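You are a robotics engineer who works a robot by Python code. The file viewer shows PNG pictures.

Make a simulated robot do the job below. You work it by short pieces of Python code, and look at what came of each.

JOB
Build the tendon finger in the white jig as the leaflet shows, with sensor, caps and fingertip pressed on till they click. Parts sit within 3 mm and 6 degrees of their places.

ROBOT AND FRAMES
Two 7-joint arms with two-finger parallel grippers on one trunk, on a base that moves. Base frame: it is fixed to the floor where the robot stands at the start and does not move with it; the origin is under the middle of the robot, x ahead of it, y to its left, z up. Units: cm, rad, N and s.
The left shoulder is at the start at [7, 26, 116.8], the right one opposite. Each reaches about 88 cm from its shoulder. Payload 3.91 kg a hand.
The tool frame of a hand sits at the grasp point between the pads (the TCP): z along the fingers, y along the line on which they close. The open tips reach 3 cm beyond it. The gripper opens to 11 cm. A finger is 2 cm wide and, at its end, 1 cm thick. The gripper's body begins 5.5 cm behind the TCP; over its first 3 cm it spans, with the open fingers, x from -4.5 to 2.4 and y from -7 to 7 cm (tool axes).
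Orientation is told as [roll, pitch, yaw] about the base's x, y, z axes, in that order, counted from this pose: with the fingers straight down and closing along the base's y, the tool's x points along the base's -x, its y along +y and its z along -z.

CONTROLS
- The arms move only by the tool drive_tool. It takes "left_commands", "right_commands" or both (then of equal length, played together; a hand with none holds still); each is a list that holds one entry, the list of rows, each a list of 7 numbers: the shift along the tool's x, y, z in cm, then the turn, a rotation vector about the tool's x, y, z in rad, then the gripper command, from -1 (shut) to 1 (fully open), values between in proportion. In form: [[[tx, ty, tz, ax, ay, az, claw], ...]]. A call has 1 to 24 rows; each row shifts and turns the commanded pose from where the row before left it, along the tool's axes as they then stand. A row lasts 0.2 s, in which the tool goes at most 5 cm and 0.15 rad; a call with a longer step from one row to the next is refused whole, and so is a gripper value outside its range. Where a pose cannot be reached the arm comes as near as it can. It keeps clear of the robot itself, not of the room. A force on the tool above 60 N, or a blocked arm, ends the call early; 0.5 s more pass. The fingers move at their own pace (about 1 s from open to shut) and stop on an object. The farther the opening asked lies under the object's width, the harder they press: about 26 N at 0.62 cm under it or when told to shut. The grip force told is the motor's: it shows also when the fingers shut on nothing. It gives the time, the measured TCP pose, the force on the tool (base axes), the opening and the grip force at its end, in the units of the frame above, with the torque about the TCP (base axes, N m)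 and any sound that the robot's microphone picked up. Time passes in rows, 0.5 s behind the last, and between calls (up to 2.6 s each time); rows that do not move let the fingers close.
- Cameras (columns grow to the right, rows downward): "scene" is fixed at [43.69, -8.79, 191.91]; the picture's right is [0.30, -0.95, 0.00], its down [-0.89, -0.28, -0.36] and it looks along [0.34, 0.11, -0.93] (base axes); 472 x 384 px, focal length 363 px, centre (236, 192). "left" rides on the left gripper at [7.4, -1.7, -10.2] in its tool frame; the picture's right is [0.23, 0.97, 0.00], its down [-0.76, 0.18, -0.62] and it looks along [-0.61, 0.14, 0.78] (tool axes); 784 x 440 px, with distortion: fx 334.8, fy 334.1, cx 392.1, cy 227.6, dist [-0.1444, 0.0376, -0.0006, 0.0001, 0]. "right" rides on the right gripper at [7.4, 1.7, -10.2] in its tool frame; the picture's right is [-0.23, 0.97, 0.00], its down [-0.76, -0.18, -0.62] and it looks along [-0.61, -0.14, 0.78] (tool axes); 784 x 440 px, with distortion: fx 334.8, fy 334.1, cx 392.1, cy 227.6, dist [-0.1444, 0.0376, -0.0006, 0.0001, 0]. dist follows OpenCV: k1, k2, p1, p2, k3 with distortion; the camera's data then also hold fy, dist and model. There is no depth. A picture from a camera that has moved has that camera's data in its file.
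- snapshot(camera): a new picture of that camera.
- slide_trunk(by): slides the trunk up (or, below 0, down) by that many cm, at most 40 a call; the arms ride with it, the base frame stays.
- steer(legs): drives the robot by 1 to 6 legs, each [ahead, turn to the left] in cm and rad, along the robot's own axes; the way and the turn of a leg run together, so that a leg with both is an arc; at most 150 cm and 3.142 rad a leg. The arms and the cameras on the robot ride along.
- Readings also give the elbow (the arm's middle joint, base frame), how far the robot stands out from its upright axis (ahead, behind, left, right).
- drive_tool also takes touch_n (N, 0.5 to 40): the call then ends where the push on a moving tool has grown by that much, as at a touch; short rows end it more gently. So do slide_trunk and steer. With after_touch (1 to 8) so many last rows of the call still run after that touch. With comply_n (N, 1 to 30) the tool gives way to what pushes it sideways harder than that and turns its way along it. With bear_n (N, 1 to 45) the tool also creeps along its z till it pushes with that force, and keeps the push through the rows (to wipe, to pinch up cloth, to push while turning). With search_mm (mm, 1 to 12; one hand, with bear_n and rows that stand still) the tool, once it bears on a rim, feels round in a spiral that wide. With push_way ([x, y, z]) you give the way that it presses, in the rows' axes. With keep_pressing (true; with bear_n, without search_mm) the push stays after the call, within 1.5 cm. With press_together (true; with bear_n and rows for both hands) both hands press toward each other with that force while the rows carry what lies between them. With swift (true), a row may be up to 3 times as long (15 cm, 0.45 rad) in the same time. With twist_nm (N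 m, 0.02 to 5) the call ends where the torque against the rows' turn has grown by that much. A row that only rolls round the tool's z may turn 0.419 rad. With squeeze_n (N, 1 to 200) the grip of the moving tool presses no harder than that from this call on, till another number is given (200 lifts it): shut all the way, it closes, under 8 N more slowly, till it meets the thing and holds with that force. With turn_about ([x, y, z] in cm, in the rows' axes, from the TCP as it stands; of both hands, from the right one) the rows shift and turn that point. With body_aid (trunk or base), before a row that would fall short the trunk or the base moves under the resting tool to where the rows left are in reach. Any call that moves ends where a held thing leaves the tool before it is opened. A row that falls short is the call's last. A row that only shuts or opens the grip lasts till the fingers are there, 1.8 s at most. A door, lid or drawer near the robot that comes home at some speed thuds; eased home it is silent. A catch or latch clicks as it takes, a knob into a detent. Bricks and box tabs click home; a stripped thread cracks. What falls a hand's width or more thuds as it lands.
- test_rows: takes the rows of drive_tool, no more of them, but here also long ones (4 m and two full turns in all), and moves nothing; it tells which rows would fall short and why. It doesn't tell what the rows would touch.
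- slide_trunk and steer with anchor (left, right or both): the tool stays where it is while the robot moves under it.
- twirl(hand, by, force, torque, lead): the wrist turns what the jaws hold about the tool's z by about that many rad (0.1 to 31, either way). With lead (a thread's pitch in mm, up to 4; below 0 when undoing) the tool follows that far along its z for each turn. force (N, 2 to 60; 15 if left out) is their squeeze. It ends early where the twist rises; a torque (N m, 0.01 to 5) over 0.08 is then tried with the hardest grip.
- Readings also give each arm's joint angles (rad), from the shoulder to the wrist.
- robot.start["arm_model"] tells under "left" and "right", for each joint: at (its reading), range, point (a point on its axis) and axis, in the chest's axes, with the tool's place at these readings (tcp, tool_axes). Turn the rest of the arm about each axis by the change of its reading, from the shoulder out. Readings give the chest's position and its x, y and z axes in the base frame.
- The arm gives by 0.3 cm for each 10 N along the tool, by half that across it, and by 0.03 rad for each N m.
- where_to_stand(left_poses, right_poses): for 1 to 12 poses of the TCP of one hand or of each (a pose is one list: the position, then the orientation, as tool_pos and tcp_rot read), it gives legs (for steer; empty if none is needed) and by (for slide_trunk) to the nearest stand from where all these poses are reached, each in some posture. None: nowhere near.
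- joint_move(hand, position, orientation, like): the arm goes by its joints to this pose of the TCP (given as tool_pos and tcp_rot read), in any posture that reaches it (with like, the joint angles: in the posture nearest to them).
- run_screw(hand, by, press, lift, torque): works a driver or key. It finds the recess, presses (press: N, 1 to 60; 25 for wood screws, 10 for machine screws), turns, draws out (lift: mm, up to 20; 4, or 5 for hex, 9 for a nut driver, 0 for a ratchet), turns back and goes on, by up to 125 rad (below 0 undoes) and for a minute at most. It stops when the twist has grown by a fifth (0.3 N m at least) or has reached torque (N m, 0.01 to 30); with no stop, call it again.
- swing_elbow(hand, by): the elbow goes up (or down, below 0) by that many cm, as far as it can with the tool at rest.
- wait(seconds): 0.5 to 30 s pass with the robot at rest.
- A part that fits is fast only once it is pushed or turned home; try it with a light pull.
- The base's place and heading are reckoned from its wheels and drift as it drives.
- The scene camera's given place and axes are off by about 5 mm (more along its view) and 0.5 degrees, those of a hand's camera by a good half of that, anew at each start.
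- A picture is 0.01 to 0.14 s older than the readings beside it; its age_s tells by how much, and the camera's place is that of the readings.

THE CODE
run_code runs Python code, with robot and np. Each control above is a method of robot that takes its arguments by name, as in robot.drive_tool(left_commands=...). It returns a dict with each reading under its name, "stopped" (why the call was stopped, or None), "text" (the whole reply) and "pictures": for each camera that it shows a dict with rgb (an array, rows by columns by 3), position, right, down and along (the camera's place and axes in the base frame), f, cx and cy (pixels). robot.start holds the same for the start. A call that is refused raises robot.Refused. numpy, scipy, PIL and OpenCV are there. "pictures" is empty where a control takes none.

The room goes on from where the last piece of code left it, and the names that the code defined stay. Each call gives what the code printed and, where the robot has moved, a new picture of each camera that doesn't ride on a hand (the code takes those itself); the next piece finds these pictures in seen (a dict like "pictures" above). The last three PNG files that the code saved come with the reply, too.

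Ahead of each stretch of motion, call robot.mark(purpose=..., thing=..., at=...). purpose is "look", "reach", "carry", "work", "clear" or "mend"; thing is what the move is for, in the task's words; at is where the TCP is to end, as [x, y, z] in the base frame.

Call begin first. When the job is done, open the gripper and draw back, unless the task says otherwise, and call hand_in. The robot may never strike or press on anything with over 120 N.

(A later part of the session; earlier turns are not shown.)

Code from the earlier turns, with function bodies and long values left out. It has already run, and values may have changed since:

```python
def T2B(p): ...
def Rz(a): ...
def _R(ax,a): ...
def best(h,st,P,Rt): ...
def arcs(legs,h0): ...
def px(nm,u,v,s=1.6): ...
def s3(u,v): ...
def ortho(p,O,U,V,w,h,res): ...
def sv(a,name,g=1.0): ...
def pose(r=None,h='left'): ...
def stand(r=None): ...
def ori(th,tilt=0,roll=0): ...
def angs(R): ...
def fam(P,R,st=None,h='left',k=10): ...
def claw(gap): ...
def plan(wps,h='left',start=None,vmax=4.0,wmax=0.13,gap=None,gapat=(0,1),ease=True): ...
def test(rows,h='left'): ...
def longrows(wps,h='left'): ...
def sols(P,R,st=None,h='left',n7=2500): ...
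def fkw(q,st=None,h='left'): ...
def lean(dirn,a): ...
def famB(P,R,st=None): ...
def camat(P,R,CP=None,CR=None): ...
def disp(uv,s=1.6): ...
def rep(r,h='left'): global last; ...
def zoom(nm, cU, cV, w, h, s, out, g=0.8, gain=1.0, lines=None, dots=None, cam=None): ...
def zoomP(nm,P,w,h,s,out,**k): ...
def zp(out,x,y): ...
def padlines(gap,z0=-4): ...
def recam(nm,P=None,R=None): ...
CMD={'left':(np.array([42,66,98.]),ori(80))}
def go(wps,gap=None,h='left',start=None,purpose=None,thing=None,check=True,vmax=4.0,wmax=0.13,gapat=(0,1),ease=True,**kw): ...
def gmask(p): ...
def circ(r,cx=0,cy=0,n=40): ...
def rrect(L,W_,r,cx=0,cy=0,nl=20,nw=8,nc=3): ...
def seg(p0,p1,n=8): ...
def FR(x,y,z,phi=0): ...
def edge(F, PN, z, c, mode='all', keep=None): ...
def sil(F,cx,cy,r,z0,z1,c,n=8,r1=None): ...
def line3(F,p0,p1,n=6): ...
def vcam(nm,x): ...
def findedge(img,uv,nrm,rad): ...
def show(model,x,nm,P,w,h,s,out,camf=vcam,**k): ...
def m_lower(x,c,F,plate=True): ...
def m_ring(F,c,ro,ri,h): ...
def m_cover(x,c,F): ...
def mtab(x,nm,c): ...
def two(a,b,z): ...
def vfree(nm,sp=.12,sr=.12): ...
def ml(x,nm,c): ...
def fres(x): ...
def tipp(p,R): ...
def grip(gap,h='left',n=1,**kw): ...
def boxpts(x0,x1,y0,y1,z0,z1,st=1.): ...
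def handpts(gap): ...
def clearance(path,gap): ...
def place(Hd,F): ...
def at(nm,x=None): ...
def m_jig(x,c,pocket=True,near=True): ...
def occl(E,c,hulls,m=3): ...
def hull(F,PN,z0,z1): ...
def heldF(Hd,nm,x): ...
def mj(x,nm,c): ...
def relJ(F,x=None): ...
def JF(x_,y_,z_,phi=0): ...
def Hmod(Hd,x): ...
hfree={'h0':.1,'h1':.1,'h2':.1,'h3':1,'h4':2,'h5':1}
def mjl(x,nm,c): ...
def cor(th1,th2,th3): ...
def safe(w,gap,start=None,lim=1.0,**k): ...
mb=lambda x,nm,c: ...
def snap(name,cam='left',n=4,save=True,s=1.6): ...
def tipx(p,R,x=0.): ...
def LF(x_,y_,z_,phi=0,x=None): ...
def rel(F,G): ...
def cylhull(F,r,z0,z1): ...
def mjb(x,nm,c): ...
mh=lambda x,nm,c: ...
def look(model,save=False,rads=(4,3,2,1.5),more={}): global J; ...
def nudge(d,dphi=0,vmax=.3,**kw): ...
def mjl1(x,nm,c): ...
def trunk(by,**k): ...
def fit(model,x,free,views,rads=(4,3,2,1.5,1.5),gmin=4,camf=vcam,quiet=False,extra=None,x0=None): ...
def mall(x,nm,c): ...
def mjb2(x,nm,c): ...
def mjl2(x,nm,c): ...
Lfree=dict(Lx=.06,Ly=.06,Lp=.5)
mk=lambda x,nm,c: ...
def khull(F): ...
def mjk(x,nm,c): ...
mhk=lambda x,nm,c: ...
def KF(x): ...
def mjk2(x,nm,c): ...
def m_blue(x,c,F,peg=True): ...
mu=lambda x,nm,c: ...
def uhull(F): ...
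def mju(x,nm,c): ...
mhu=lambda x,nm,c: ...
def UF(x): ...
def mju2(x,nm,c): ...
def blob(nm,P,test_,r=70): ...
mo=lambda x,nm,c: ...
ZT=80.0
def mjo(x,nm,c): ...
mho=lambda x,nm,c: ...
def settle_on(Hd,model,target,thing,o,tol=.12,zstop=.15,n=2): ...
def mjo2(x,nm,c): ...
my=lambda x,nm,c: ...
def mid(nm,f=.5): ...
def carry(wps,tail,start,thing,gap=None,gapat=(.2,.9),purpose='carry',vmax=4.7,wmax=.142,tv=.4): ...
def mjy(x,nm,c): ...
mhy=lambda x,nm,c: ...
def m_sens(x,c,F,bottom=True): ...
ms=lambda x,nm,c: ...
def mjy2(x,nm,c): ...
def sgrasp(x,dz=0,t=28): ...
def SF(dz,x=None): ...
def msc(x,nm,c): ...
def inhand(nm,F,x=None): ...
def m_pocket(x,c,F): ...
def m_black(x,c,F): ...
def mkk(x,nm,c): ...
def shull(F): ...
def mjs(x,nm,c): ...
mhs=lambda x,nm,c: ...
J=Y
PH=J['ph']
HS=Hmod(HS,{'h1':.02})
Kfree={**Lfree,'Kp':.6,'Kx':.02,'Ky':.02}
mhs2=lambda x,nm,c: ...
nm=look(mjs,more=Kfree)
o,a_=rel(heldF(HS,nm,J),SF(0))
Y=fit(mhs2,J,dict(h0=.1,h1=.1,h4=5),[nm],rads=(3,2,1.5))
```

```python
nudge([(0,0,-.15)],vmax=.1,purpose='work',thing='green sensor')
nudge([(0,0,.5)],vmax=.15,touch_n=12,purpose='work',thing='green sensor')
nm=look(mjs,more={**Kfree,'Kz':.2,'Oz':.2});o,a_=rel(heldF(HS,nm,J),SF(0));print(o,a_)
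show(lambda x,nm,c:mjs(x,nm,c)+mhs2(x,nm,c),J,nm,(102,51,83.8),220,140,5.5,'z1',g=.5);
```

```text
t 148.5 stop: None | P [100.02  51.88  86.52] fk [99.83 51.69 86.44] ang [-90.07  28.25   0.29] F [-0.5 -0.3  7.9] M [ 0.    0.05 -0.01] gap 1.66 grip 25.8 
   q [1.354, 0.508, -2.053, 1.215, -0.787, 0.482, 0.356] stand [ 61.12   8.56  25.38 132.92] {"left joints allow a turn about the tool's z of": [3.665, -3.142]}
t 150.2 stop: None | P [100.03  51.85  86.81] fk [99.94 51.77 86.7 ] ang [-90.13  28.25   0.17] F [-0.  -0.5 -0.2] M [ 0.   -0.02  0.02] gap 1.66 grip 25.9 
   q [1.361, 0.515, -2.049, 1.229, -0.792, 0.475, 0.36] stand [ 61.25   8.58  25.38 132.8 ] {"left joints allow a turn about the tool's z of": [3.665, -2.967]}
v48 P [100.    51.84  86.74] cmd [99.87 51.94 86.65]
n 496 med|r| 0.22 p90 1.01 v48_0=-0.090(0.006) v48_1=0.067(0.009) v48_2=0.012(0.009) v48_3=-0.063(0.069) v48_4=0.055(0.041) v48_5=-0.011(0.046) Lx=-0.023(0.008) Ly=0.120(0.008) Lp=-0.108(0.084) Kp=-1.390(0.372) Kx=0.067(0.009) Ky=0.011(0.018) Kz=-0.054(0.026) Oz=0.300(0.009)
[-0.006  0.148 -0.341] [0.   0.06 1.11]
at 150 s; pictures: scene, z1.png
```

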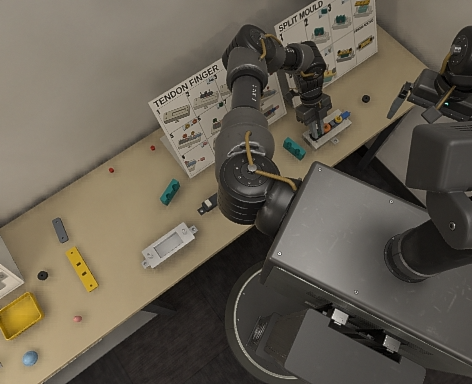

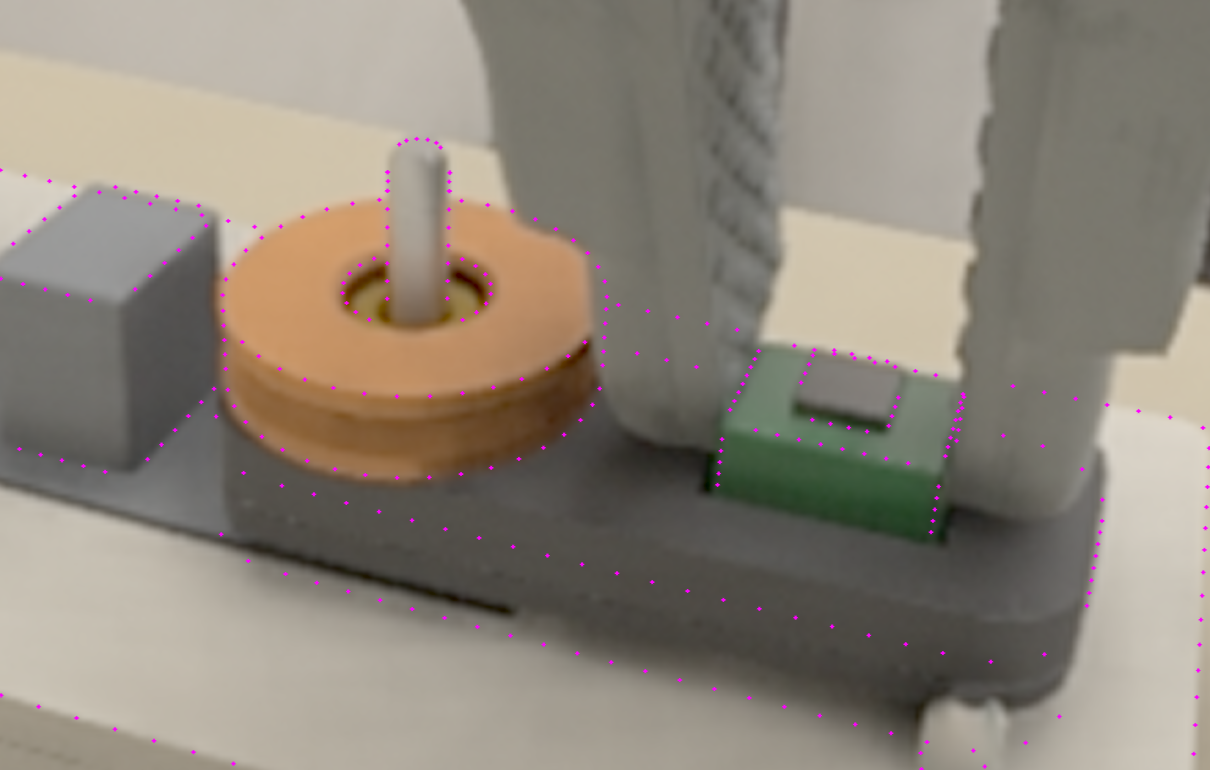

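```python
nudge([(0,.02,-.33)],vmax=.17,purpose='work',thing='green sensor')
robot.mark(purpose='clear',thing='green sensor',at=T2B(CMD['left'][0]).round(1).tolist())
grip(2.2)
J.update(Oz=.05,Kz=0,Kp=-.5,Ly=.08)
def mjs2(x,nm,c):
    F=SF(-.61,x);return occl(mjy2(x,nm,c),c,[hull(F,rrect(1.8,1.4,0,nl=1,nw=1,nc=1),.6,1.45)],1)+m_sens(x,c,F,bottom=False)
nm=look(mjs2,more={**Kfree,'Kz':.1,'Oz':.1})
show(mjs2,J,nm,(103,51,83.8),280,160,4.5,'z2',g=.5)
assert abs(J['Oz']-.05)<.1
P6,R6=at(nm);Rc_=ori(81.7,5);cP=np.array([13.82,75.6,ZT])
w=[(P6+[-.05,0,3.6],R6),((93,52.6,91.5),ori(-76,24)),((72,57,92),ori(-28,12)),((52,62,92),ori(18,4)),((28,71,91),ori(64,5)),tipp(cP+[0,0,4.0],Rc_)]
r=carry(w,tipp(cP+[0,0,2.8],Rc_),(P6,R6),'grey cover plate',gap=4.6,gapat=(.3,.8),purpose='reach',tv=.6,wmax=.147,vmax=4.9)
p=snap('w20')
mc=lambda x,nm,c:m_cover(x,c,FR(x['cx'],x['cy'],x['zt'],x['cp']));fc=dict(cx=.3,cy=.3,cp=2,zt=.1)
Y=fit(mc,J,fc,['w20'],rads=(8,5,3,2,1.5));show(mc,Y,'w20',cP,170,200,5,'z1',g=.7);
```

```text
t 151.0 stop: None | P [99.84 51.87 86.61] fk [99.99 51.8  86.47] ang [-90.07  28.3    0.17] F [-0.8 -0.7  3.4] M [-0.03  0.02 -0.02] gap 1.66 grip 26.0 
   q [1.356, 0.511, -2.049, 1.218, -0.791, 0.478, 0.356] stand [ 61.24   8.56  25.38 132.8 ] {"left joints allow a turn about the tool's z of": [3.665, -2.967]}
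t 151.6 stop: None | P [99.85 51.88 86.61] fk [99.93 51.74 86.39] ang [-90.07  28.3    0.29] F [ 0.1 -0.7  3.1] M [-0.02  0.03  0.  ] gap 2.18 grip 0.0 
   q [1.354, 0.51, -2.049, 1.216, -0.791, 0.48, 0.356] stand [ 61.23   8.55  25.38 132.8 ] {'left_mean force': [-0.24, -0.26, 2.63], 'right_mean force': [-0.18, 0.01, -0.23], "left joints allow a turn about the tool's z of": [3.665, -2.967]}
v49 P [99.93 51.81 86.52] cmd [99.87 51.96 86.32]
n 549 med|r| 0.28 p90 1.04 v49_0=0.008(0.006) v49_1=0.104(0.009) v49_2=-0.025(0.010) v49_3=-0.083(0.072) v49_4=0.123(0.043) v49_5=-0.090(0.047) Lx=-0.090(0.008) Ly=0.116(0.008) Lp=-0.041(0.091) Kp=-0.236(0.202) Kx=0.038(0.008) Ky=0.009(0.016) Kz=-0.003(0.016) Oz=0.047(0.010)
28 {'leaf': 4.8, 'leaf2': 4.8, 'leaf3': 8.3, 'wall': 7.2, 'table': 2.7}
7 every row is in reach
t 156.9 stop: None | P [15.6  75.44 87.44] fk [15.39 75.49 87.53] ang [80.27  4.76 -0.29] F [ 0.8  0.1 -1.3] M [-0.02  0.01  0.01] gap 4.6 grip 0.1 
   q [1.709, 2.185, -2.515, 0.965, -0.712, 0.37, 1.527] stand [ 61.13   8.68  25.38 132.94] {"left joints allow a turn about the tool's z of": [4.538, -5.236]}
t 158.1 stop: None | P [13.92 75.78 85.72] fk [13.95 75.84 85.95] ang [81.3   5.1   0.17] F [ 0.  -1.1  0. ] M [-0.01 -0.01 -0.02] gap 4.6 grip 0.1 
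   q [1.883, 2.187, -2.532, 0.761, -0.831, 0.363, 1.358] stand [ 61.12   8.69  25.38 132.93] {"left joints allow a turn about the tool's z of": [4.363, -5.411]}
w20 P [13.96 75.87 85.78] cmd [13.78 75.34 85.79]
n 73 med|r| 0.15 p90 0.94 cx=13.764(0.006) cy=75.622(0.010) cp=81.703(0.123) zt=79.948(0.020)
at 158 s; pictures: scene, z2.png, w20.png, z1.png
```

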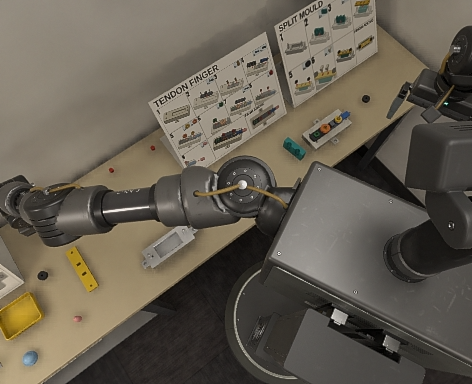

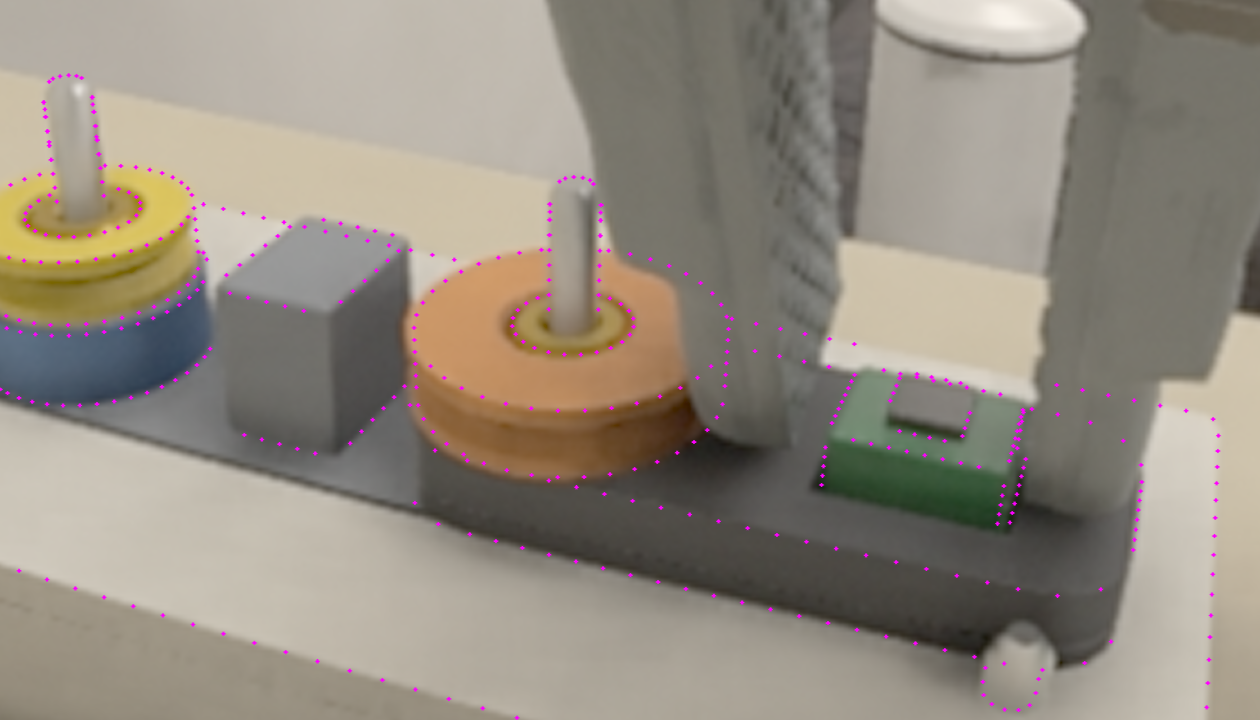

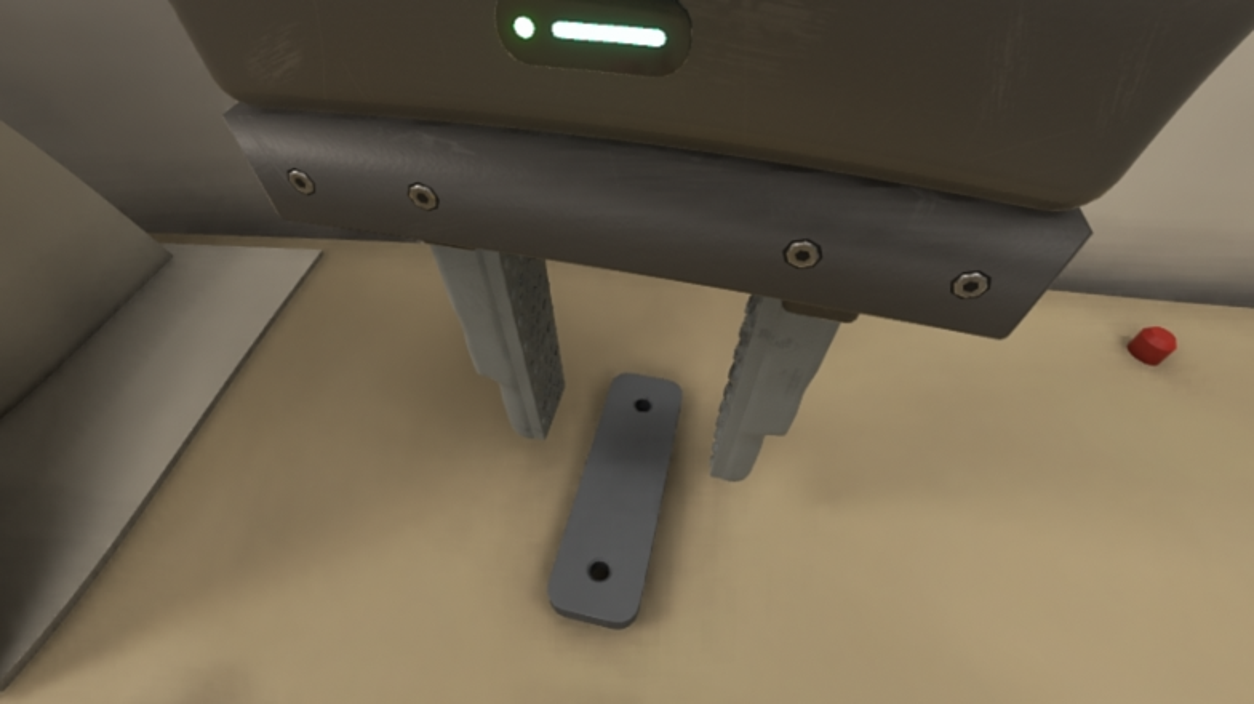

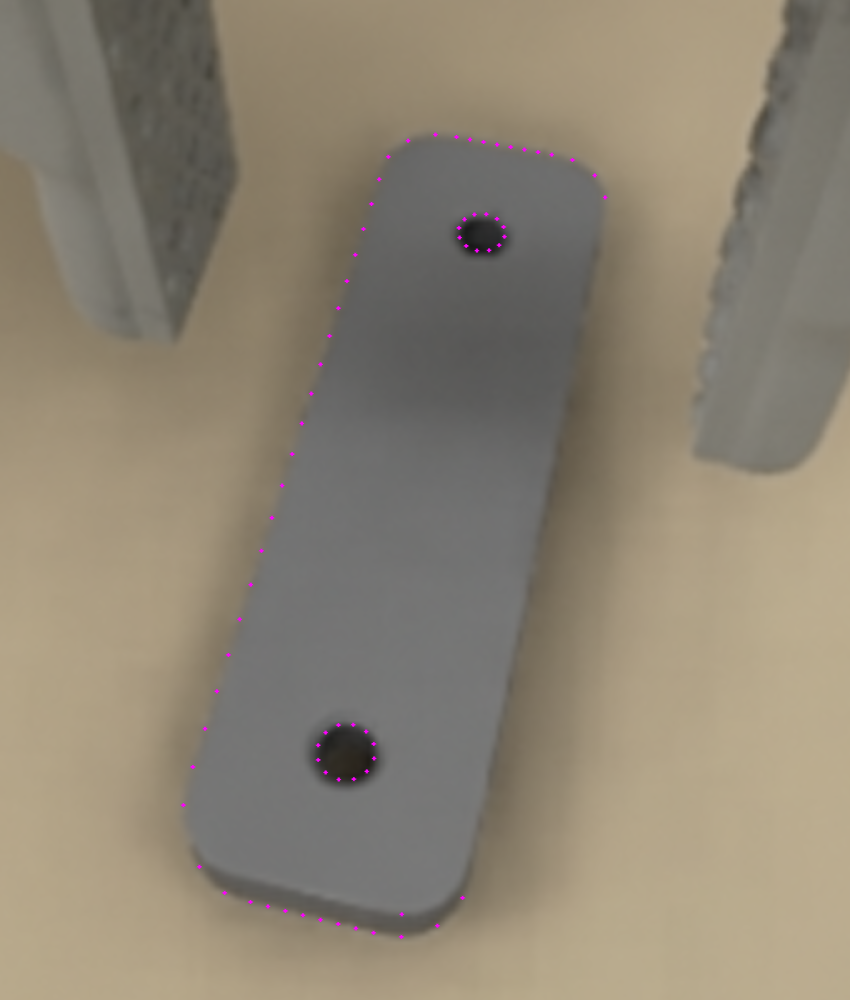

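```python
def edge(F,PN,z,c,mode='all',keep=None):
    P,N=PN;o,R=F;X=np.c_[P,np.full(len(P),z)]@R.T+o;T=np.c_[-N[:,1],N[:,0],0*N[:,0]]@R.T
    v=c['position']-X;d=np.einsum('ij,ij->i',np.c_[N,0*N[:,0]]@R.T,v)/np.linalg.norm(v,axis=1)
    vis={'all':d<9,'front':d>=0,'back':d<0,'wide':(d<0)|(d>0.25)}[mode]
    if keep is not None: vis=vis&keep(P,N)
    return X,T,vis
def m_cover(x,c,F):
    o=rrect(x['cL'],x['cW'],x['cr']);h=x['ch']
    return [edge(F,o,h,c,'wide'),edge(F,o,0.02,c,'front')]+[edge(F,circ(x['chr'],s*x['cs']/2+x['co'],n=16),h-.06,c) for s in(1,-1)]
J.update(chr=.28)
Y=fit(mc,J,fc,['w20'],rads=(5,3,2,1.5))
r=go([tipp((Y['cx'],Y['cy'],ZT+.2),ori(Y['cp'],5))],start=at('w20'),vmax=.6,touch_n=3,purpose='reach',thing='grey cover plate')
p=snap('w21',save=False)
Y=fit(mc,Y,fc,['w21'],rads=(8,5,3,2,1.5));H=inhand('w21',FR(Y['cx'],Y['cy'],Y['zt'],Y['cp']));g_=H[1].T@(np.array([0,0,3])-H[0]);print(g_,angs(H[1].T))
if abs(g_[1])<.35 and g_[2]<.4:
    grip(0);p=snap('w22',save=False)
    Y=fit(mc,Y,fc,['w22'],rads=(6,4,3,2,1.5));H=inhand('w22',FR(Y['cx'],Y['cy'],Y['zt'],Y['cp']));print(H[1].T@(np.array([0,0,3])-H[0]),angs(H[1].T))
    show(mc,Y,'w22',cP,200,240,4.5,'z1',g=.65)
```

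```text
n 101 med|r| 0.21 p90 0.56 cx=13.760(0.004) cy=75.620(0.009) cp=81.568(0.096) zt=79.948(0.018)
t 160.0 stop: None | P [13.6  75.29 83.04] fk [13.56 75.34 83.16] ang [81.76  4.81 -0.29] F [ 0.2 -0.1 -0.4] M [-0.02 -0.    0.01] gap 4.6 grip 0.0 
   q [2.171, 2.173, -2.562, 0.405, -0.991, 0.326, 1.047] stand [ 61.16   8.69  25.38 132.92] {"left joints allow a turn about the tool's z of": [4.014, -2.094]}
w21 P [13.62 75.34 83.09] cmd [13.72 75.36 83.19]
n 111 med|r| 0.17 p90 0.53 cx=13.751(0.004) cy=75.534(0.007) cp=81.684(0.083) zt=79.969(0.013)
[0.041 0.093 0.127] [ 0.168  4.827 -0.247]
t 160.8 stop: None | P [13.55 75.3  83.05] fk [13.6  75.42 83.14] ang [81.76  4.87 -0.06] F [ 0.6 -1.4 -0.6] M [0.01 0.01 0.03] gap 2.53 grip 25.9 
   q [2.154, 2.178, -2.557, 0.436, -0.977, 0.321, 1.07] stand [ 61.14   8.65  25.38 132.9 ] {'left_mean force': [0.19, -0.11, 0.35], 'right_mean force': [-0.14, -0.14, -0.19], "left joints allow a turn about the tool's z of": [4.014, -2.094]}
w22 P [13.63 75.38 83.11] cmd [13.72 75.36 83.19]
n 88 med|r| 0.12 p90 0.47 cx=13.657(0.005) cy=75.583(0.007) cp=81.724(0.093) zt=80.004(0.014)
[ 0.051 -0.003  0.119] [ 0.1    4.924 -0.028]
at 161 s; pictures: scene, z1.png
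```

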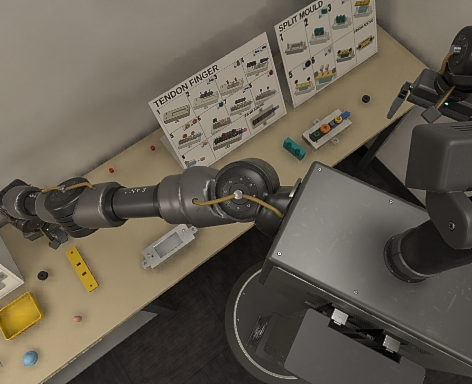

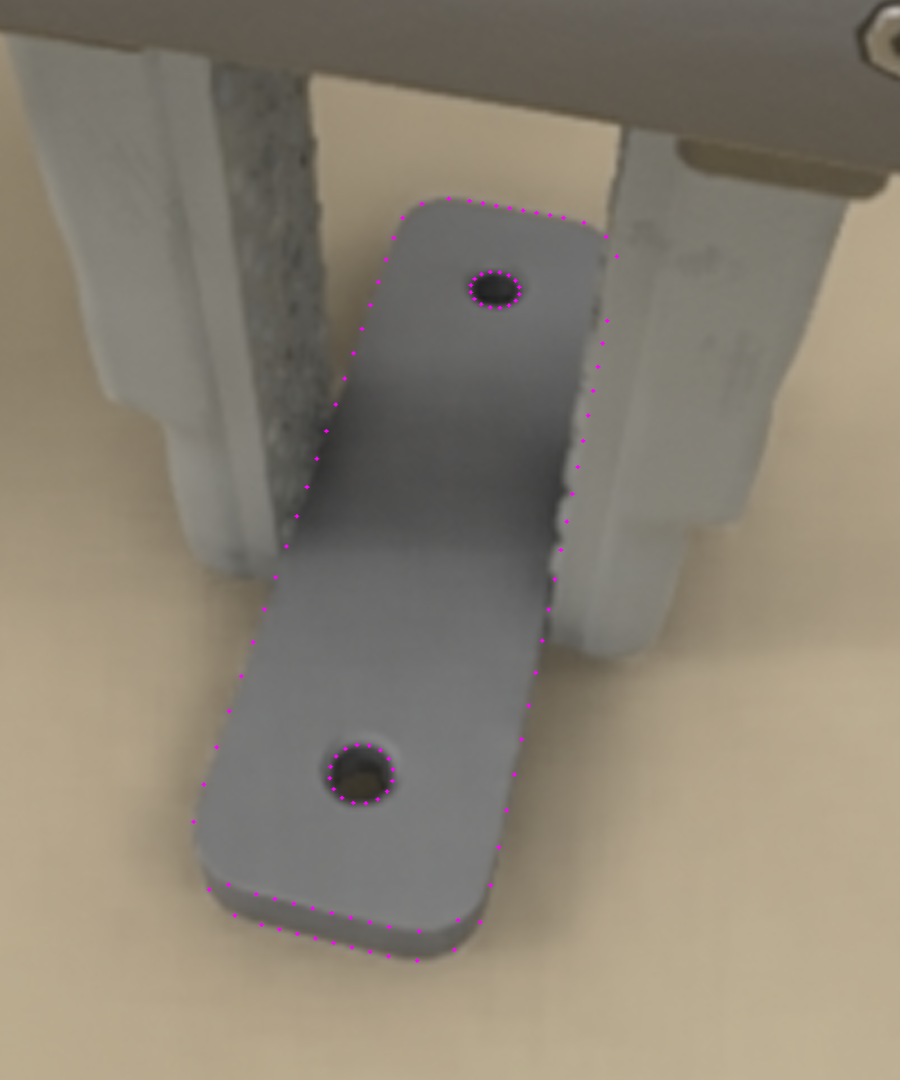

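```python
HC=H;P6,R6=at('w22');J.update(Lx=0,Ly=.03,Lp=0,Kx=0,Ky=0)
w=[(P6+[.5,-.3,3],R6),((28,71,90.7),ori(68,4)),((54,61.5,92),lean(95,5)@ori(40)),((72,59.5,92),lean(60,3)@ori(22)),place(HC,LF(-1.5,4.6,PH+1.9))]
safe(w,2.6,(P6,R6),vmax=4.8,wmax=.145)
assert 'every' in test(longrows(w+[place(HC,LF(0,0,PH+.5)),place(HC,LF(0,0,2))]))['text']
r=go(w,start=(P6,R6),vmax=4.85,wmax=.145,purpose='carry',thing='grey cover plate')
def chull(F): return hull(F,rrect(8.6,2.6,.6,nl=1,nw=1),0,.75)
def mpins(x,c,z0=2.4):
    F=LF(0,0,0,x=x);return sum([[sil(F,s,0,.25,z0,x['ph']-.2,c),edge(F,circ(.19,s,n=14),x['ph'],c,'back')] for s in(3,-3)],[])
def mjc(x,nm,c): return occl(mjs2(x,nm,c)+mpins(x,c),c,[chull(heldF(HC,nm,x))])
Afree={**Kfree,'Ox':.03,'Oy':.03,'Yx':.03,'Yy':.03,'Up':1,'Ux':.02,'Uy':.02}
nm=look(mjc,save=True,rads=(6,4,3,2,1.5),more=Afree)
mhc=lambda x,nm,c:m_cover(x,c,heldF(Hmod(HC,x),nm,x))
Y=fit(mhc,J,hfree,[nm],rads=(3,2,1.5))
show(lambda x,nm,c:mjc(x,nm,c)+mhc(x,nm,c),Y,nm,(106,52.5,85),260,260,4.5,'z1',g=.7);
```

```text
23 {'leaf': 4.5, 'leaf2': 9.6, 'leaf3': 8.2, 'wall': 7.3, 'table': 1.7}
7 every row is in reach
t 166.0 stop: None | P [104.73  55.26  90.78] fk [104.74  55.25  90.82] ang [-0.4   5.16  0.  ] F [ 0.2 -0.8 -0.3] M [-0.01 -0.01 -0.02] gap 2.53 grip 25.8 
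   q [1.48, 0.429, -2.005, 1.342, -1.011, -0.019, 2.058] stand [ 61.23   8.72  25.38 132.57] {"left joints allow a turn about the tool's z of": [5.236, -1.047]}
v50 P [104.74  55.28  90.79] cmd [104.98  55.64  90.78]
n 387 med|r| 0.20 p90 1.02 v50_0=-0.017(0.026) v50_1=-0.024(0.016) v50_2=0.072(0.020) v50_3=-0.027(0.090) v50_4=0.034(0.088) v50_5=0.033(0.057) Lx=-0.044(0.016) Ly=0.015(0.009) Lp=0.109(0.101) Kp=-0.636(0.187) Kx=-0.026(0.010) Ky=0.017(0.010) Ox=0.064(0.009) Oy=0.023(0.007) Yx=0.020(0.013) Yy=-0.004(0.011) Up=-0.828(0.297) Ux=0.026(0.013) Uy=-0.009(0.013)
n 85 med|r| 0.10 p90 0.35 h0=0.015(0.015) h1=-0.004(0.007) h2=-0.014(0.029) h3=-0.574(0.582) h4=0.227(0.230) h5=0.073(0.091)
at 166 s; pictures: scene, v50.png, z1.png
```

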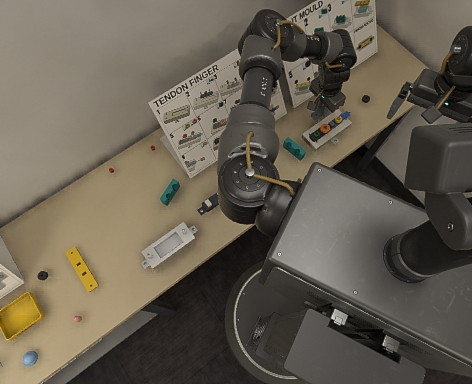

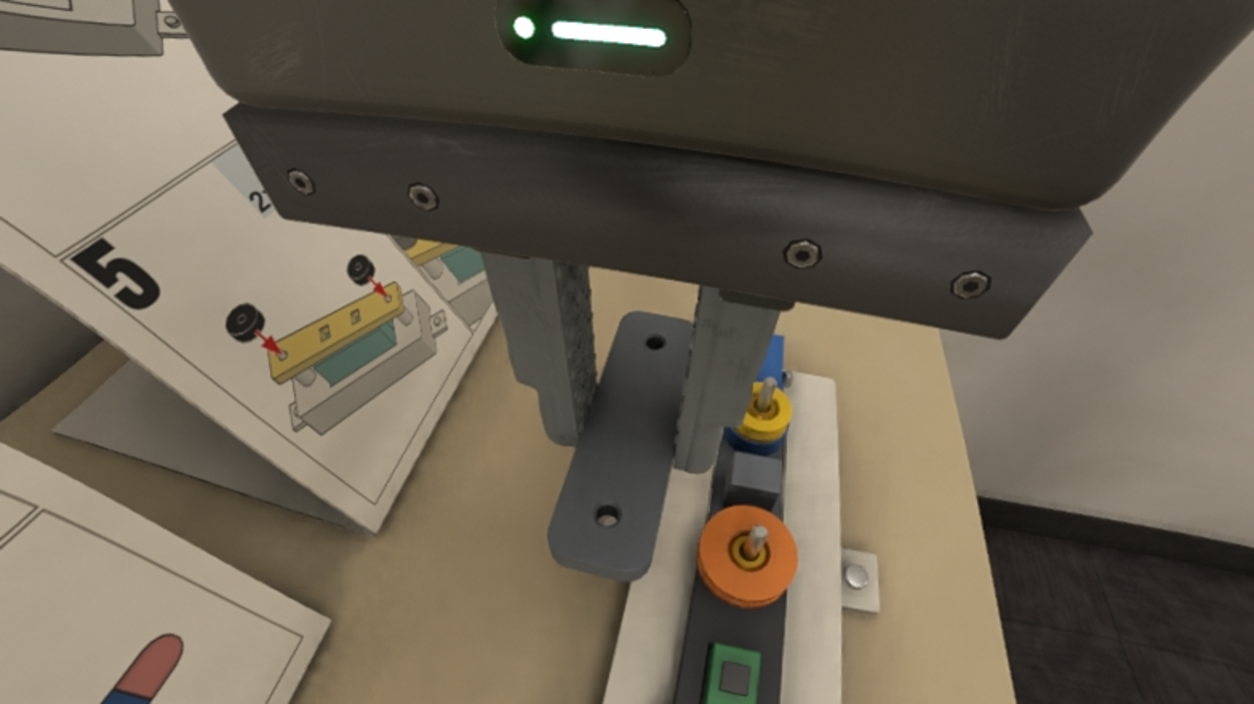

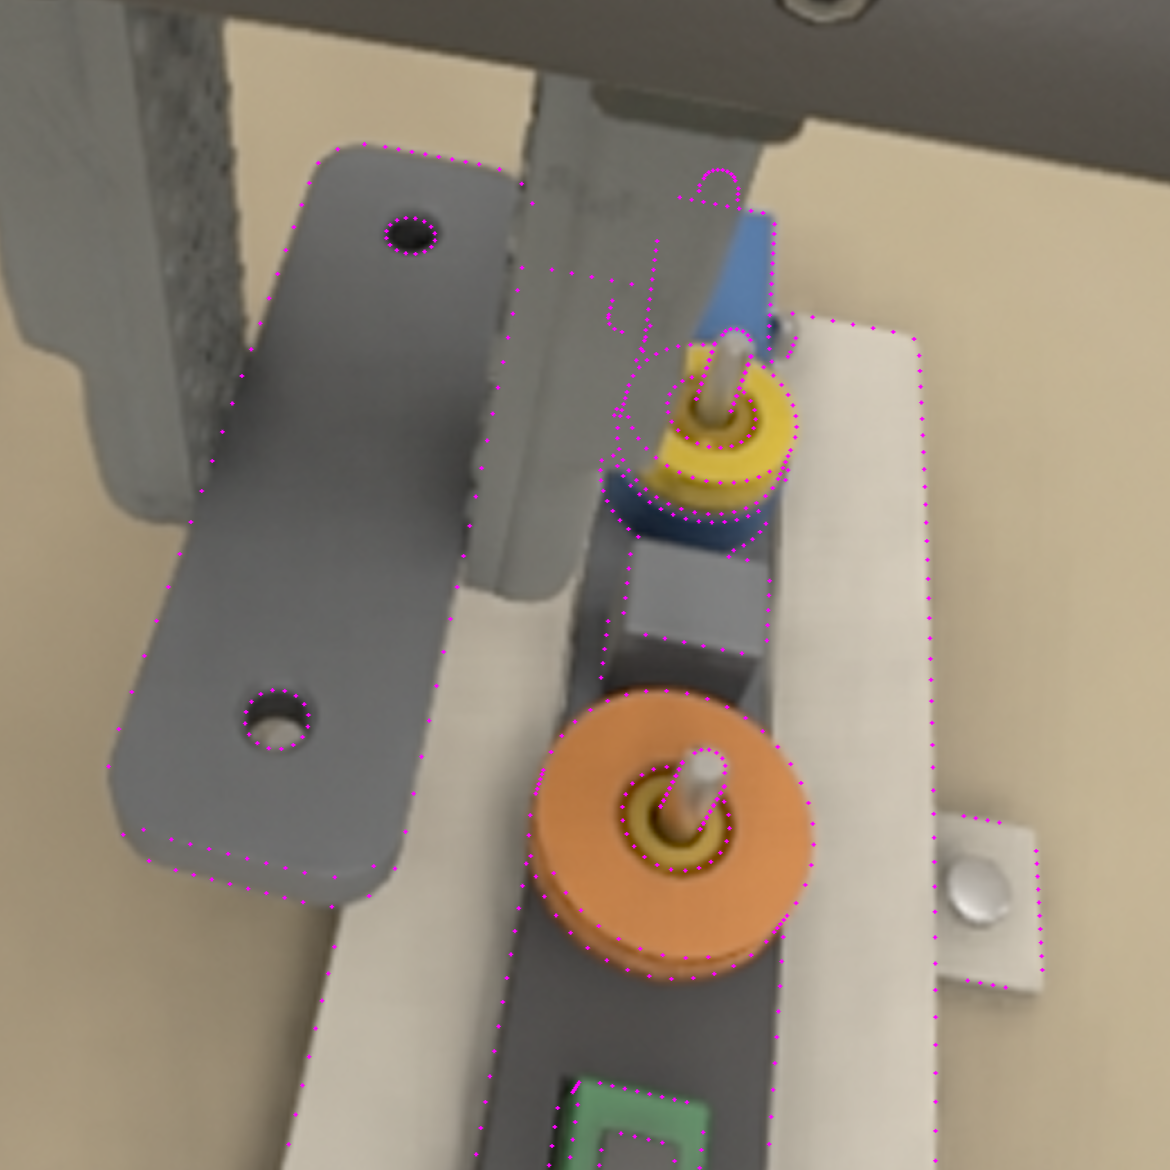

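```python
r=carry([place(HC,LF(0,0,PH+1.35))],place(HC,LF(0,0,PH+.45)),at(nm,J),'grey cover plate',vmax=1.6,tv=.3)
nm=look(mjc);o,a_=rel(heldF(HC,nm,J),LF(0,0,PH));print(o,a_)
show(lambda x,nm,c:mjc(x,nm,c)+mhc(x,nm,c),J,nm,(105,51,85),240,260,4.2,'z1',g=.7);
```

```text
8 {'leaf': 11.4, 'leaf2': 11.0, 'leaf3': 97.3, 'wall': 25.8, 'table': 6.3}
8 every row is in reach
t 167.8 stop: None | P [106.32  50.92  89.41] fk [106.35  50.8   89.38] ang [0.06 4.81 0.17] F [ 0.7  0.2 -0.1] M [ 0.02  0.03 -0.02] gap 2.53 grip 25.8 
   q [1.44, 0.319, -2.004, 1.286, -1.014, -0.04, 2.126] stand [ 61.15   8.59  25.38 132.99] {"left joints allow a turn about the tool's z of": [5.411, -1.047]}
v51 P [106.41  50.92  89.37] cmd [106.42  51.02  89.33]
n 194 med|r| 0.15 p90 0.65 v51_0=0.000(0.008) v51_1=0.010(0.009) v51_2=0.012(0.012) v51_3=0.025(0.068) v51_4=-0.070(0.068) v51_5=0.045(0.041)
[-0.018 -0.076  0.499] [0.28 0.11 0.19]
at 168 s; pictures: scene, z1.png
```

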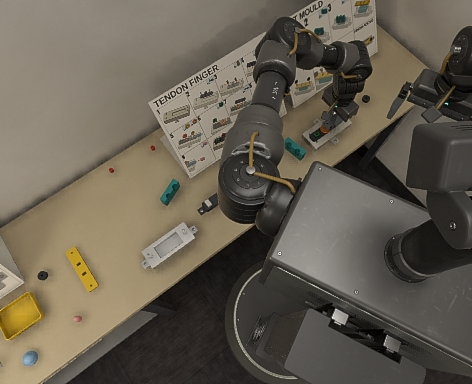

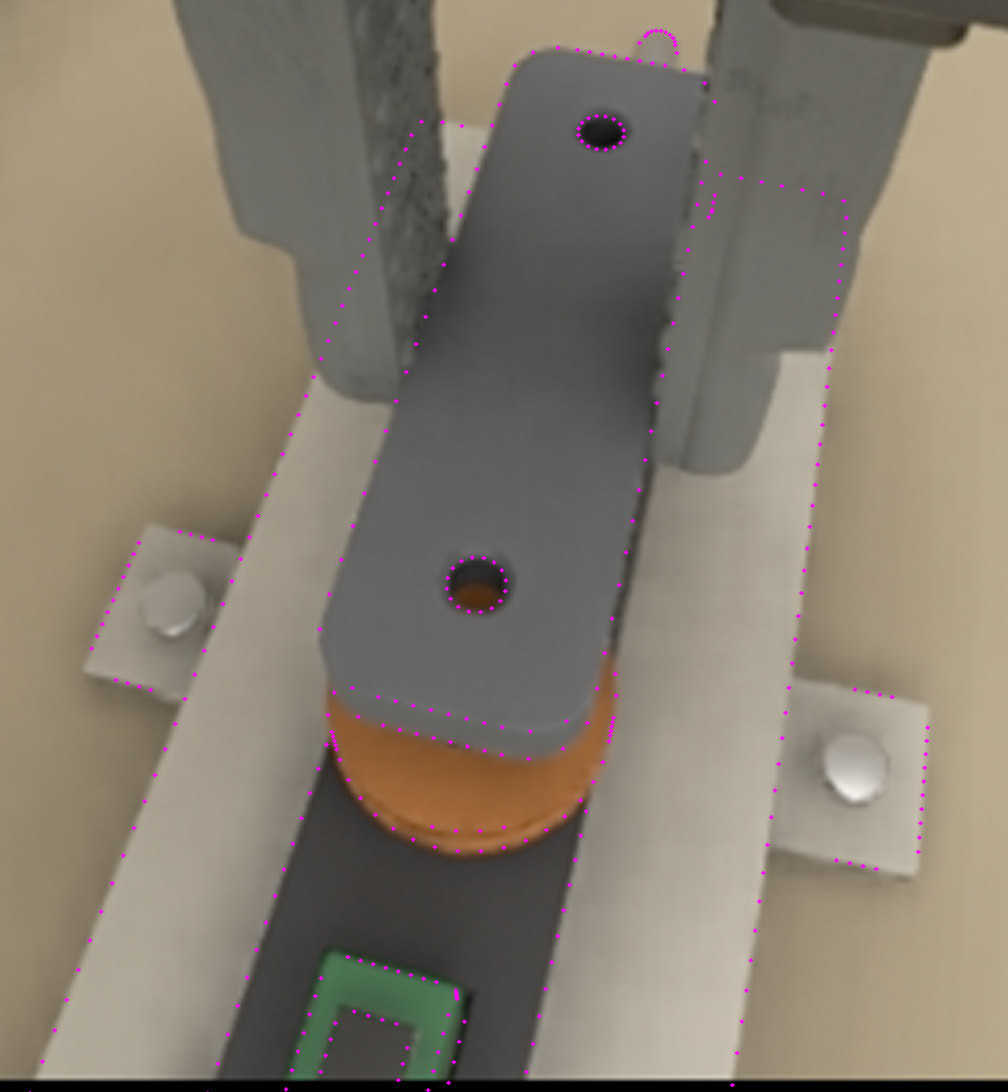

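```python
c=np.array([.01,.03])
nudge([(*c,-.3),(*c,-.8),(*c,-o[2]-1.56-.35)],vmax=.22,touch_n=4,purpose='carry',thing='grey cover plate')
nm=look(mjc);o,a_=rel(heldF(HC,nm,J),LF(0,0,2.26));print(o,a_)
Y=fit(mhc,J,hfree,[nm],rads=(4,3,2,1.5));print(rel(heldF(Hmod(HC,Y),nm,J),LF(0,0,2.26)))
zoomP(nm,(105.5,51,85),240,260,4.2,'z1',g=.7);
```

```text
t 170.8 stop: stopped in row 12 (left hand): the force on the tool changed by as much as was asked; the commanded pose now lies on the row's line, as far along as the tool got | P [106.5   50.96  87.42] fk [106.42  50.94  87.37] ang [0.06 4.81 0.17] F [-0.1  0.1  0.8] M [-0.02  0.02  0.08] gap 2.53 grip 26.1 
   q [1.401, 0.304, -2.011, 1.23, -0.986, -0.042, 2.093] stand [ 61.13   8.58  25.38 132.98] {"left joints allow a turn about the tool's z of": [5.411, -1.047], 'stopped in row 12 (left hand)': "the force on the tool changed by as much as was asked; the commanded pose now lies on the row's line, as far along as the tool got"}
v52 P [106.53  50.98  87.37] cmd [106.5   50.96  87.42]
n 188 med|r| 0.28 p90 1.24 v52_0=-0.035(0.008) v52_1=0.030(0.007) v52_2=0.047(0.011) v52_3=0.159(0.066) v52_4=-0.161(0.078) v52_5=0.003(0.042)
[0.079 0.01  0.09 ] [ 0.4  -0.05  0.16]
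n 87 med|r| 0.18 p90 1.08 h0=0.024(0.016) h1=-0.014(0.008) h2=-0.026(0.033) h3=-0.285(0.605) h4=0.233(0.252) h5=-0.051(0.110)
(array([ 0.053, -0.004,  0.114]), array([0.68, 0.19, 0.24]))
at 171 s; pictures: scene, z1.png
```

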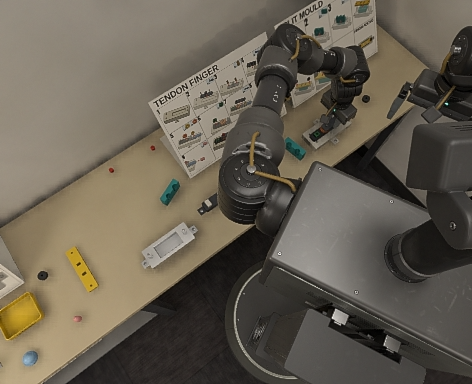

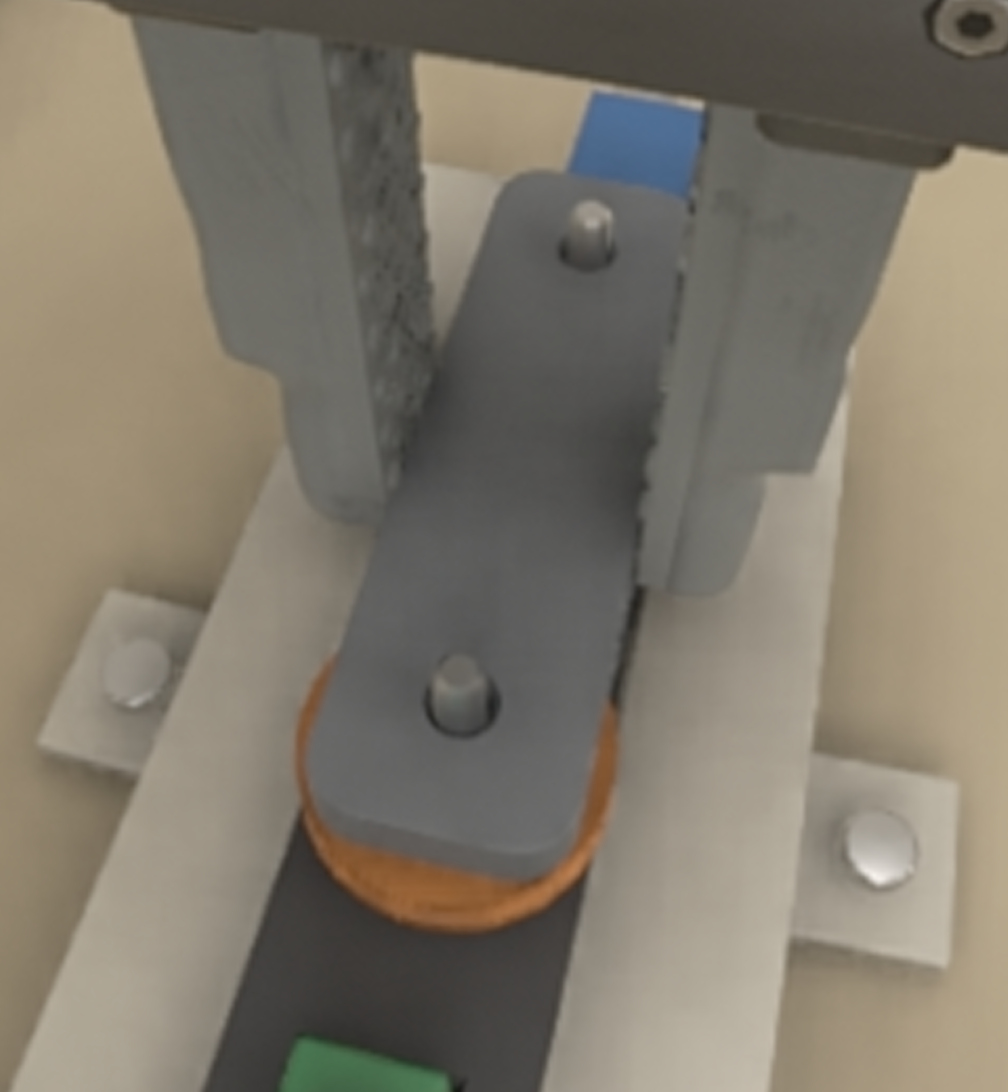

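```python
robot.mark(purpose='clear',thing='grey cover plate',at=T2B(CMD['left'][0]).round(1).tolist())
grip(3.8)
def CF(x): return LF(x['Cx'],x['Cy'],x['Cz'],x['Cp'],x=x)
def mjc2(x,nm,c):
    F=CF(x);return occl(mjs2(x,nm,c),c,[chull(F)],1)+occl(m_cover(x,c,F),c,[cylhull(LF(s,0,0,x=x),.25,3.05,3.8) for s in(3,-3)],1)+mpins(x,c,3.15)
J.update(Cx=0,Cy=0,Cz=2.3,Cp=0)
Cfree={**Kfree,'Cx':.015,'Cy':.015,'Cp':.3,'Ox':.03,'Oy':.03,'Up':1}
nm=look(mjc2,more={**Cfree,'Cz':.1})
def m_cap(x,c,F):
    return [edge(F,circ(x['pr0']),0.02,c,'front'),sil(F,0,0,x['pr0'],.15,x['ph0']-.1,c,n=6),edge(F,circ(x['pr1'],n=24),x['ph1'],c,'back',keep=lambda P,N:N@(F[1].T@(c['position']-F[0]))[:2]/np.linalg.norm((c['position']-F[0])[:2])<-.7),edge(F,circ(x['pr0']),x['ph0'],c,keep=lambda P,N:N@(F[1].T@(c['position']-F[0]))[:2]/np.linalg.norm((c['position']-F[0])[:2])>-.5)]
def mcaps(x,nm,c):
    return (m_cap(x,c,FR(x['p1x'],x['p1y'],x['zt'])) if nm in('v1','v13','w20','w21') else [])+(m_cap(x,c,FR(x['p2x'],x['p2y'],x['zt'])) if nm in('v1','v3','v4','w8') else [])
red=lambda R,G,B:(R>2.2*G)&(R>40)
c1=blob('v13',(37.3,83.8,80.6),red)[0];c2=blob('v4',(53,82.4,80.6),red)[0];print(c1,c2)
J.update(p1x=c1[0],p1y=c1[1],p2x=c2[0],p2y=c2[1],pr0=.75,ph0=.9,pr1=.45,ph1=1.25)
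vs=['v1','v3','v4','v13','w8','w20','w21'];fr={k:.15 for k in 'p1x p1y p2x p2y pr0 ph0 pr1 ph1'.split()}
for n_ in vs: fr.update(vfree(n_,.08,.1))
Y=fit(mcaps,J,fr,vs,rads=(5,3,2,1.5))
for k in fr:
    if '_' not in k: J[k]=Y[k]
sv(np.hstack([show(mcaps,Y,n_,c_,55,55,8,'_a',g=.6) for n_,c_ in(('v13',c1),('v4',c2),('w21',c1))]),'z1.png')
def cgrasp(cx_,cy_,th,t,dz=0,zc=.2): 
    R=ori(th,t);return tipx(np.array([cx_,cy_,ZT+zc+dz])-Rz(th)@[.55,0,0],R,1.)
for th,t in((90,12),(90,15)): g=cgrasp(J['p1x'],J['p1y'],th,t);print(1,th,t,clearance([np.r_[g[0],angs(g[1])]],3.2))
for th in(20,35,45,55):
    for t in(30,36,42): g=cgrasp(J['p2x'],J['p2y'],th,t);print(2,th,t,clearance([np.r_[g[0],angs(g[1])]],2.8))
```

```text
t 171.3 stop: None | P [106.51  50.95  87.4 ] fk [106.47  51.    87.42] ang [0.11 4.58 0.06] F [ 0.1 -0.   0.2] M [-0.01  0.01  0.  ] gap 3.84 grip 0.0 
   q [1.401, 0.304, -2.009, 1.225, -0.988, -0.035, 2.089] stand [ 61.16   8.59  25.38 132.99] {'left_mean force': [-0.23, 0.03, 0.73], 'right_mean force': [0.07, -0.01, -0.23], "left joints allow a turn about the tool's z of": [5.411, -1.047]}
v53 P [106.57  50.99  87.4 ] cmd [106.5   50.96  87.42]
n 344 med|r| 0.15 p90 0.83 v53_0=-0.027(0.013) v53_1=0.028(0.009) v53_2=-0.017(0.009) v53_3=-0.048(0.077) v53_4=-0.045(0.077) v53_5=0.086(0.048) Lx=0.018(0.013) Ly=0.027(0.008) Lp=0.072(0.100) Kp=-0.215(0.195) Kx=-0.014(0.009) Ky=0.027(0.010) Cx=0.015(0.010) Cy=-0.017(0.006) Cp=0.286(0.119) Ox=0.025(0.010) Oy=0.058(0.007) Up=-0.408(0.239) Cz=2.353(0.018)
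[37.448 83.704 80.6  ] [53.009 82.309 80.6  ]
n 511 med|r| 0.07 p90 0.23 p1x=37.373(0.039) p1y=83.771(0.044) p2x=53.014(0.042) p2y=82.353(0.043) pr0=0.728(0.003) ph0=0.995(0.006) pr1=0.490(0.025) ph1=1.307(0.020) v1_0=-0.068(0.048) v1_1=-0.011(0.058) v1_2=0.026(0.061) v1_3=-0.000(0.090) v1_4=0.025(0.090) v1_5=0.044(0.090) v3_0=0.001(0.050) v3_1=-0.044(0.054) v3_2=-0.049(0.056) v3_3=-0.017(0.098) v3_4=0.022(0.095) v3_5=-0.020(0.095) v4_0=0.019(0.042) v4_1=0.033(0.047) v4_2=-0.045(0.050) v4_3=-0.002(0.099) v4_4=0.006(0.097) v4_5=0.008(0.098) v13_0=-0.063(0.044) v13_1=-0.002(0.058) v13_2=0.020(0.055) v13_3=0.005(0.097) v13_4=0.015(0.098) v13_5=0.019(0.097) w8_0=0.014(0.059) w8_1=-0.027(0.056) w8_2=0.005(0.053) w8_3=-0.003(0.092) w8_4=-0.005(0.096) w8_5=-0.018(0.090) w20_0=0.062(0.062) w20_1=-0.024(0.057) w20_2=0.078(0.051) w20_3=0.015(0.098) w20_4=-0.061(0.090) w20_5=-0.029(0.091) w21_0=0.055(0.063) w21_1=0.044(0.057) w21_2=0.102(0.048) w21_3=0.026(0.098) w21_4=-0.073(0.090) w21_5=0.016(0.091)
1 90 12 {'leaf': 12.0, 'leaf2': 57.1, 'leaf3': 32.4, 'wall': 1.1, 'table': 0.2}
1 90 15 {'leaf': 12.0, 'leaf2': 57.1, 'leaf3': 32.4, 'wall': 1.6, 'table': 0.2}
2 20 30 {'leaf': 1.5, 'leaf2': 46.6, 'leaf3': 36.5, 'wall': -1.2, 'table': 0.2}
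2 20 36 {'leaf': 2.1, 'leaf2': 47.2, 'leaf3': 34.4, 'wall': -0.7, 'table': 0.2}
2 20 42 {'leaf': 2.2, 'leaf2': 47.3, 'leaf3': 32.5, 'wall': -0.3, 'table': 0.2}
2 35 30 {'leaf': -0.1, 'leaf2': 45.0, 'leaf3': 37.3, 'wall': -0.2, 'table': 0.2}
2 35 36 {'leaf': 0.8, 'leaf2': 45.9, 'leaf3': 35.4, 'wall': 0.4, 'table': 0.2}
2 35 42 {'leaf': 1.6, 'leaf2': 46.7, 'leaf3': 33.8, 'wall': 1.0, 'table': 0.2}
2 45 30 {'leaf': -1.0, 'leaf2': 44.1, 'leaf3': 38.6, 'wall': 0.6, 'table': 0.2}
2 45 36 {'leaf': -0.3, 'leaf2': 44.8, 'leaf3': 37.1, 'wall': 1.4, 'table': 0.2}
2 45 42 {'leaf': 0.5, 'leaf2': 45.6, 'leaf3': 35.7, 'wall': 2.1, 'table': 0.2}
2 55 30 {'leaf': -1.8, 'leaf2': 43.3, 'leaf3': 40.7, 'wall': 1.6, 'table': 0.2}
2 55 36 {'leaf': -1.2, 'leaf2': 43.9, 'leaf3': 39.5, 'wall': 2.4, 'table': 0.2}
2 55 42 {'leaf': -0.6, 'leaf2': 44.5, 'leaf3': 38.4, 'wall': 3.3, 'table': 0.2}
at 171 s; pictures: scene, z1.png
```

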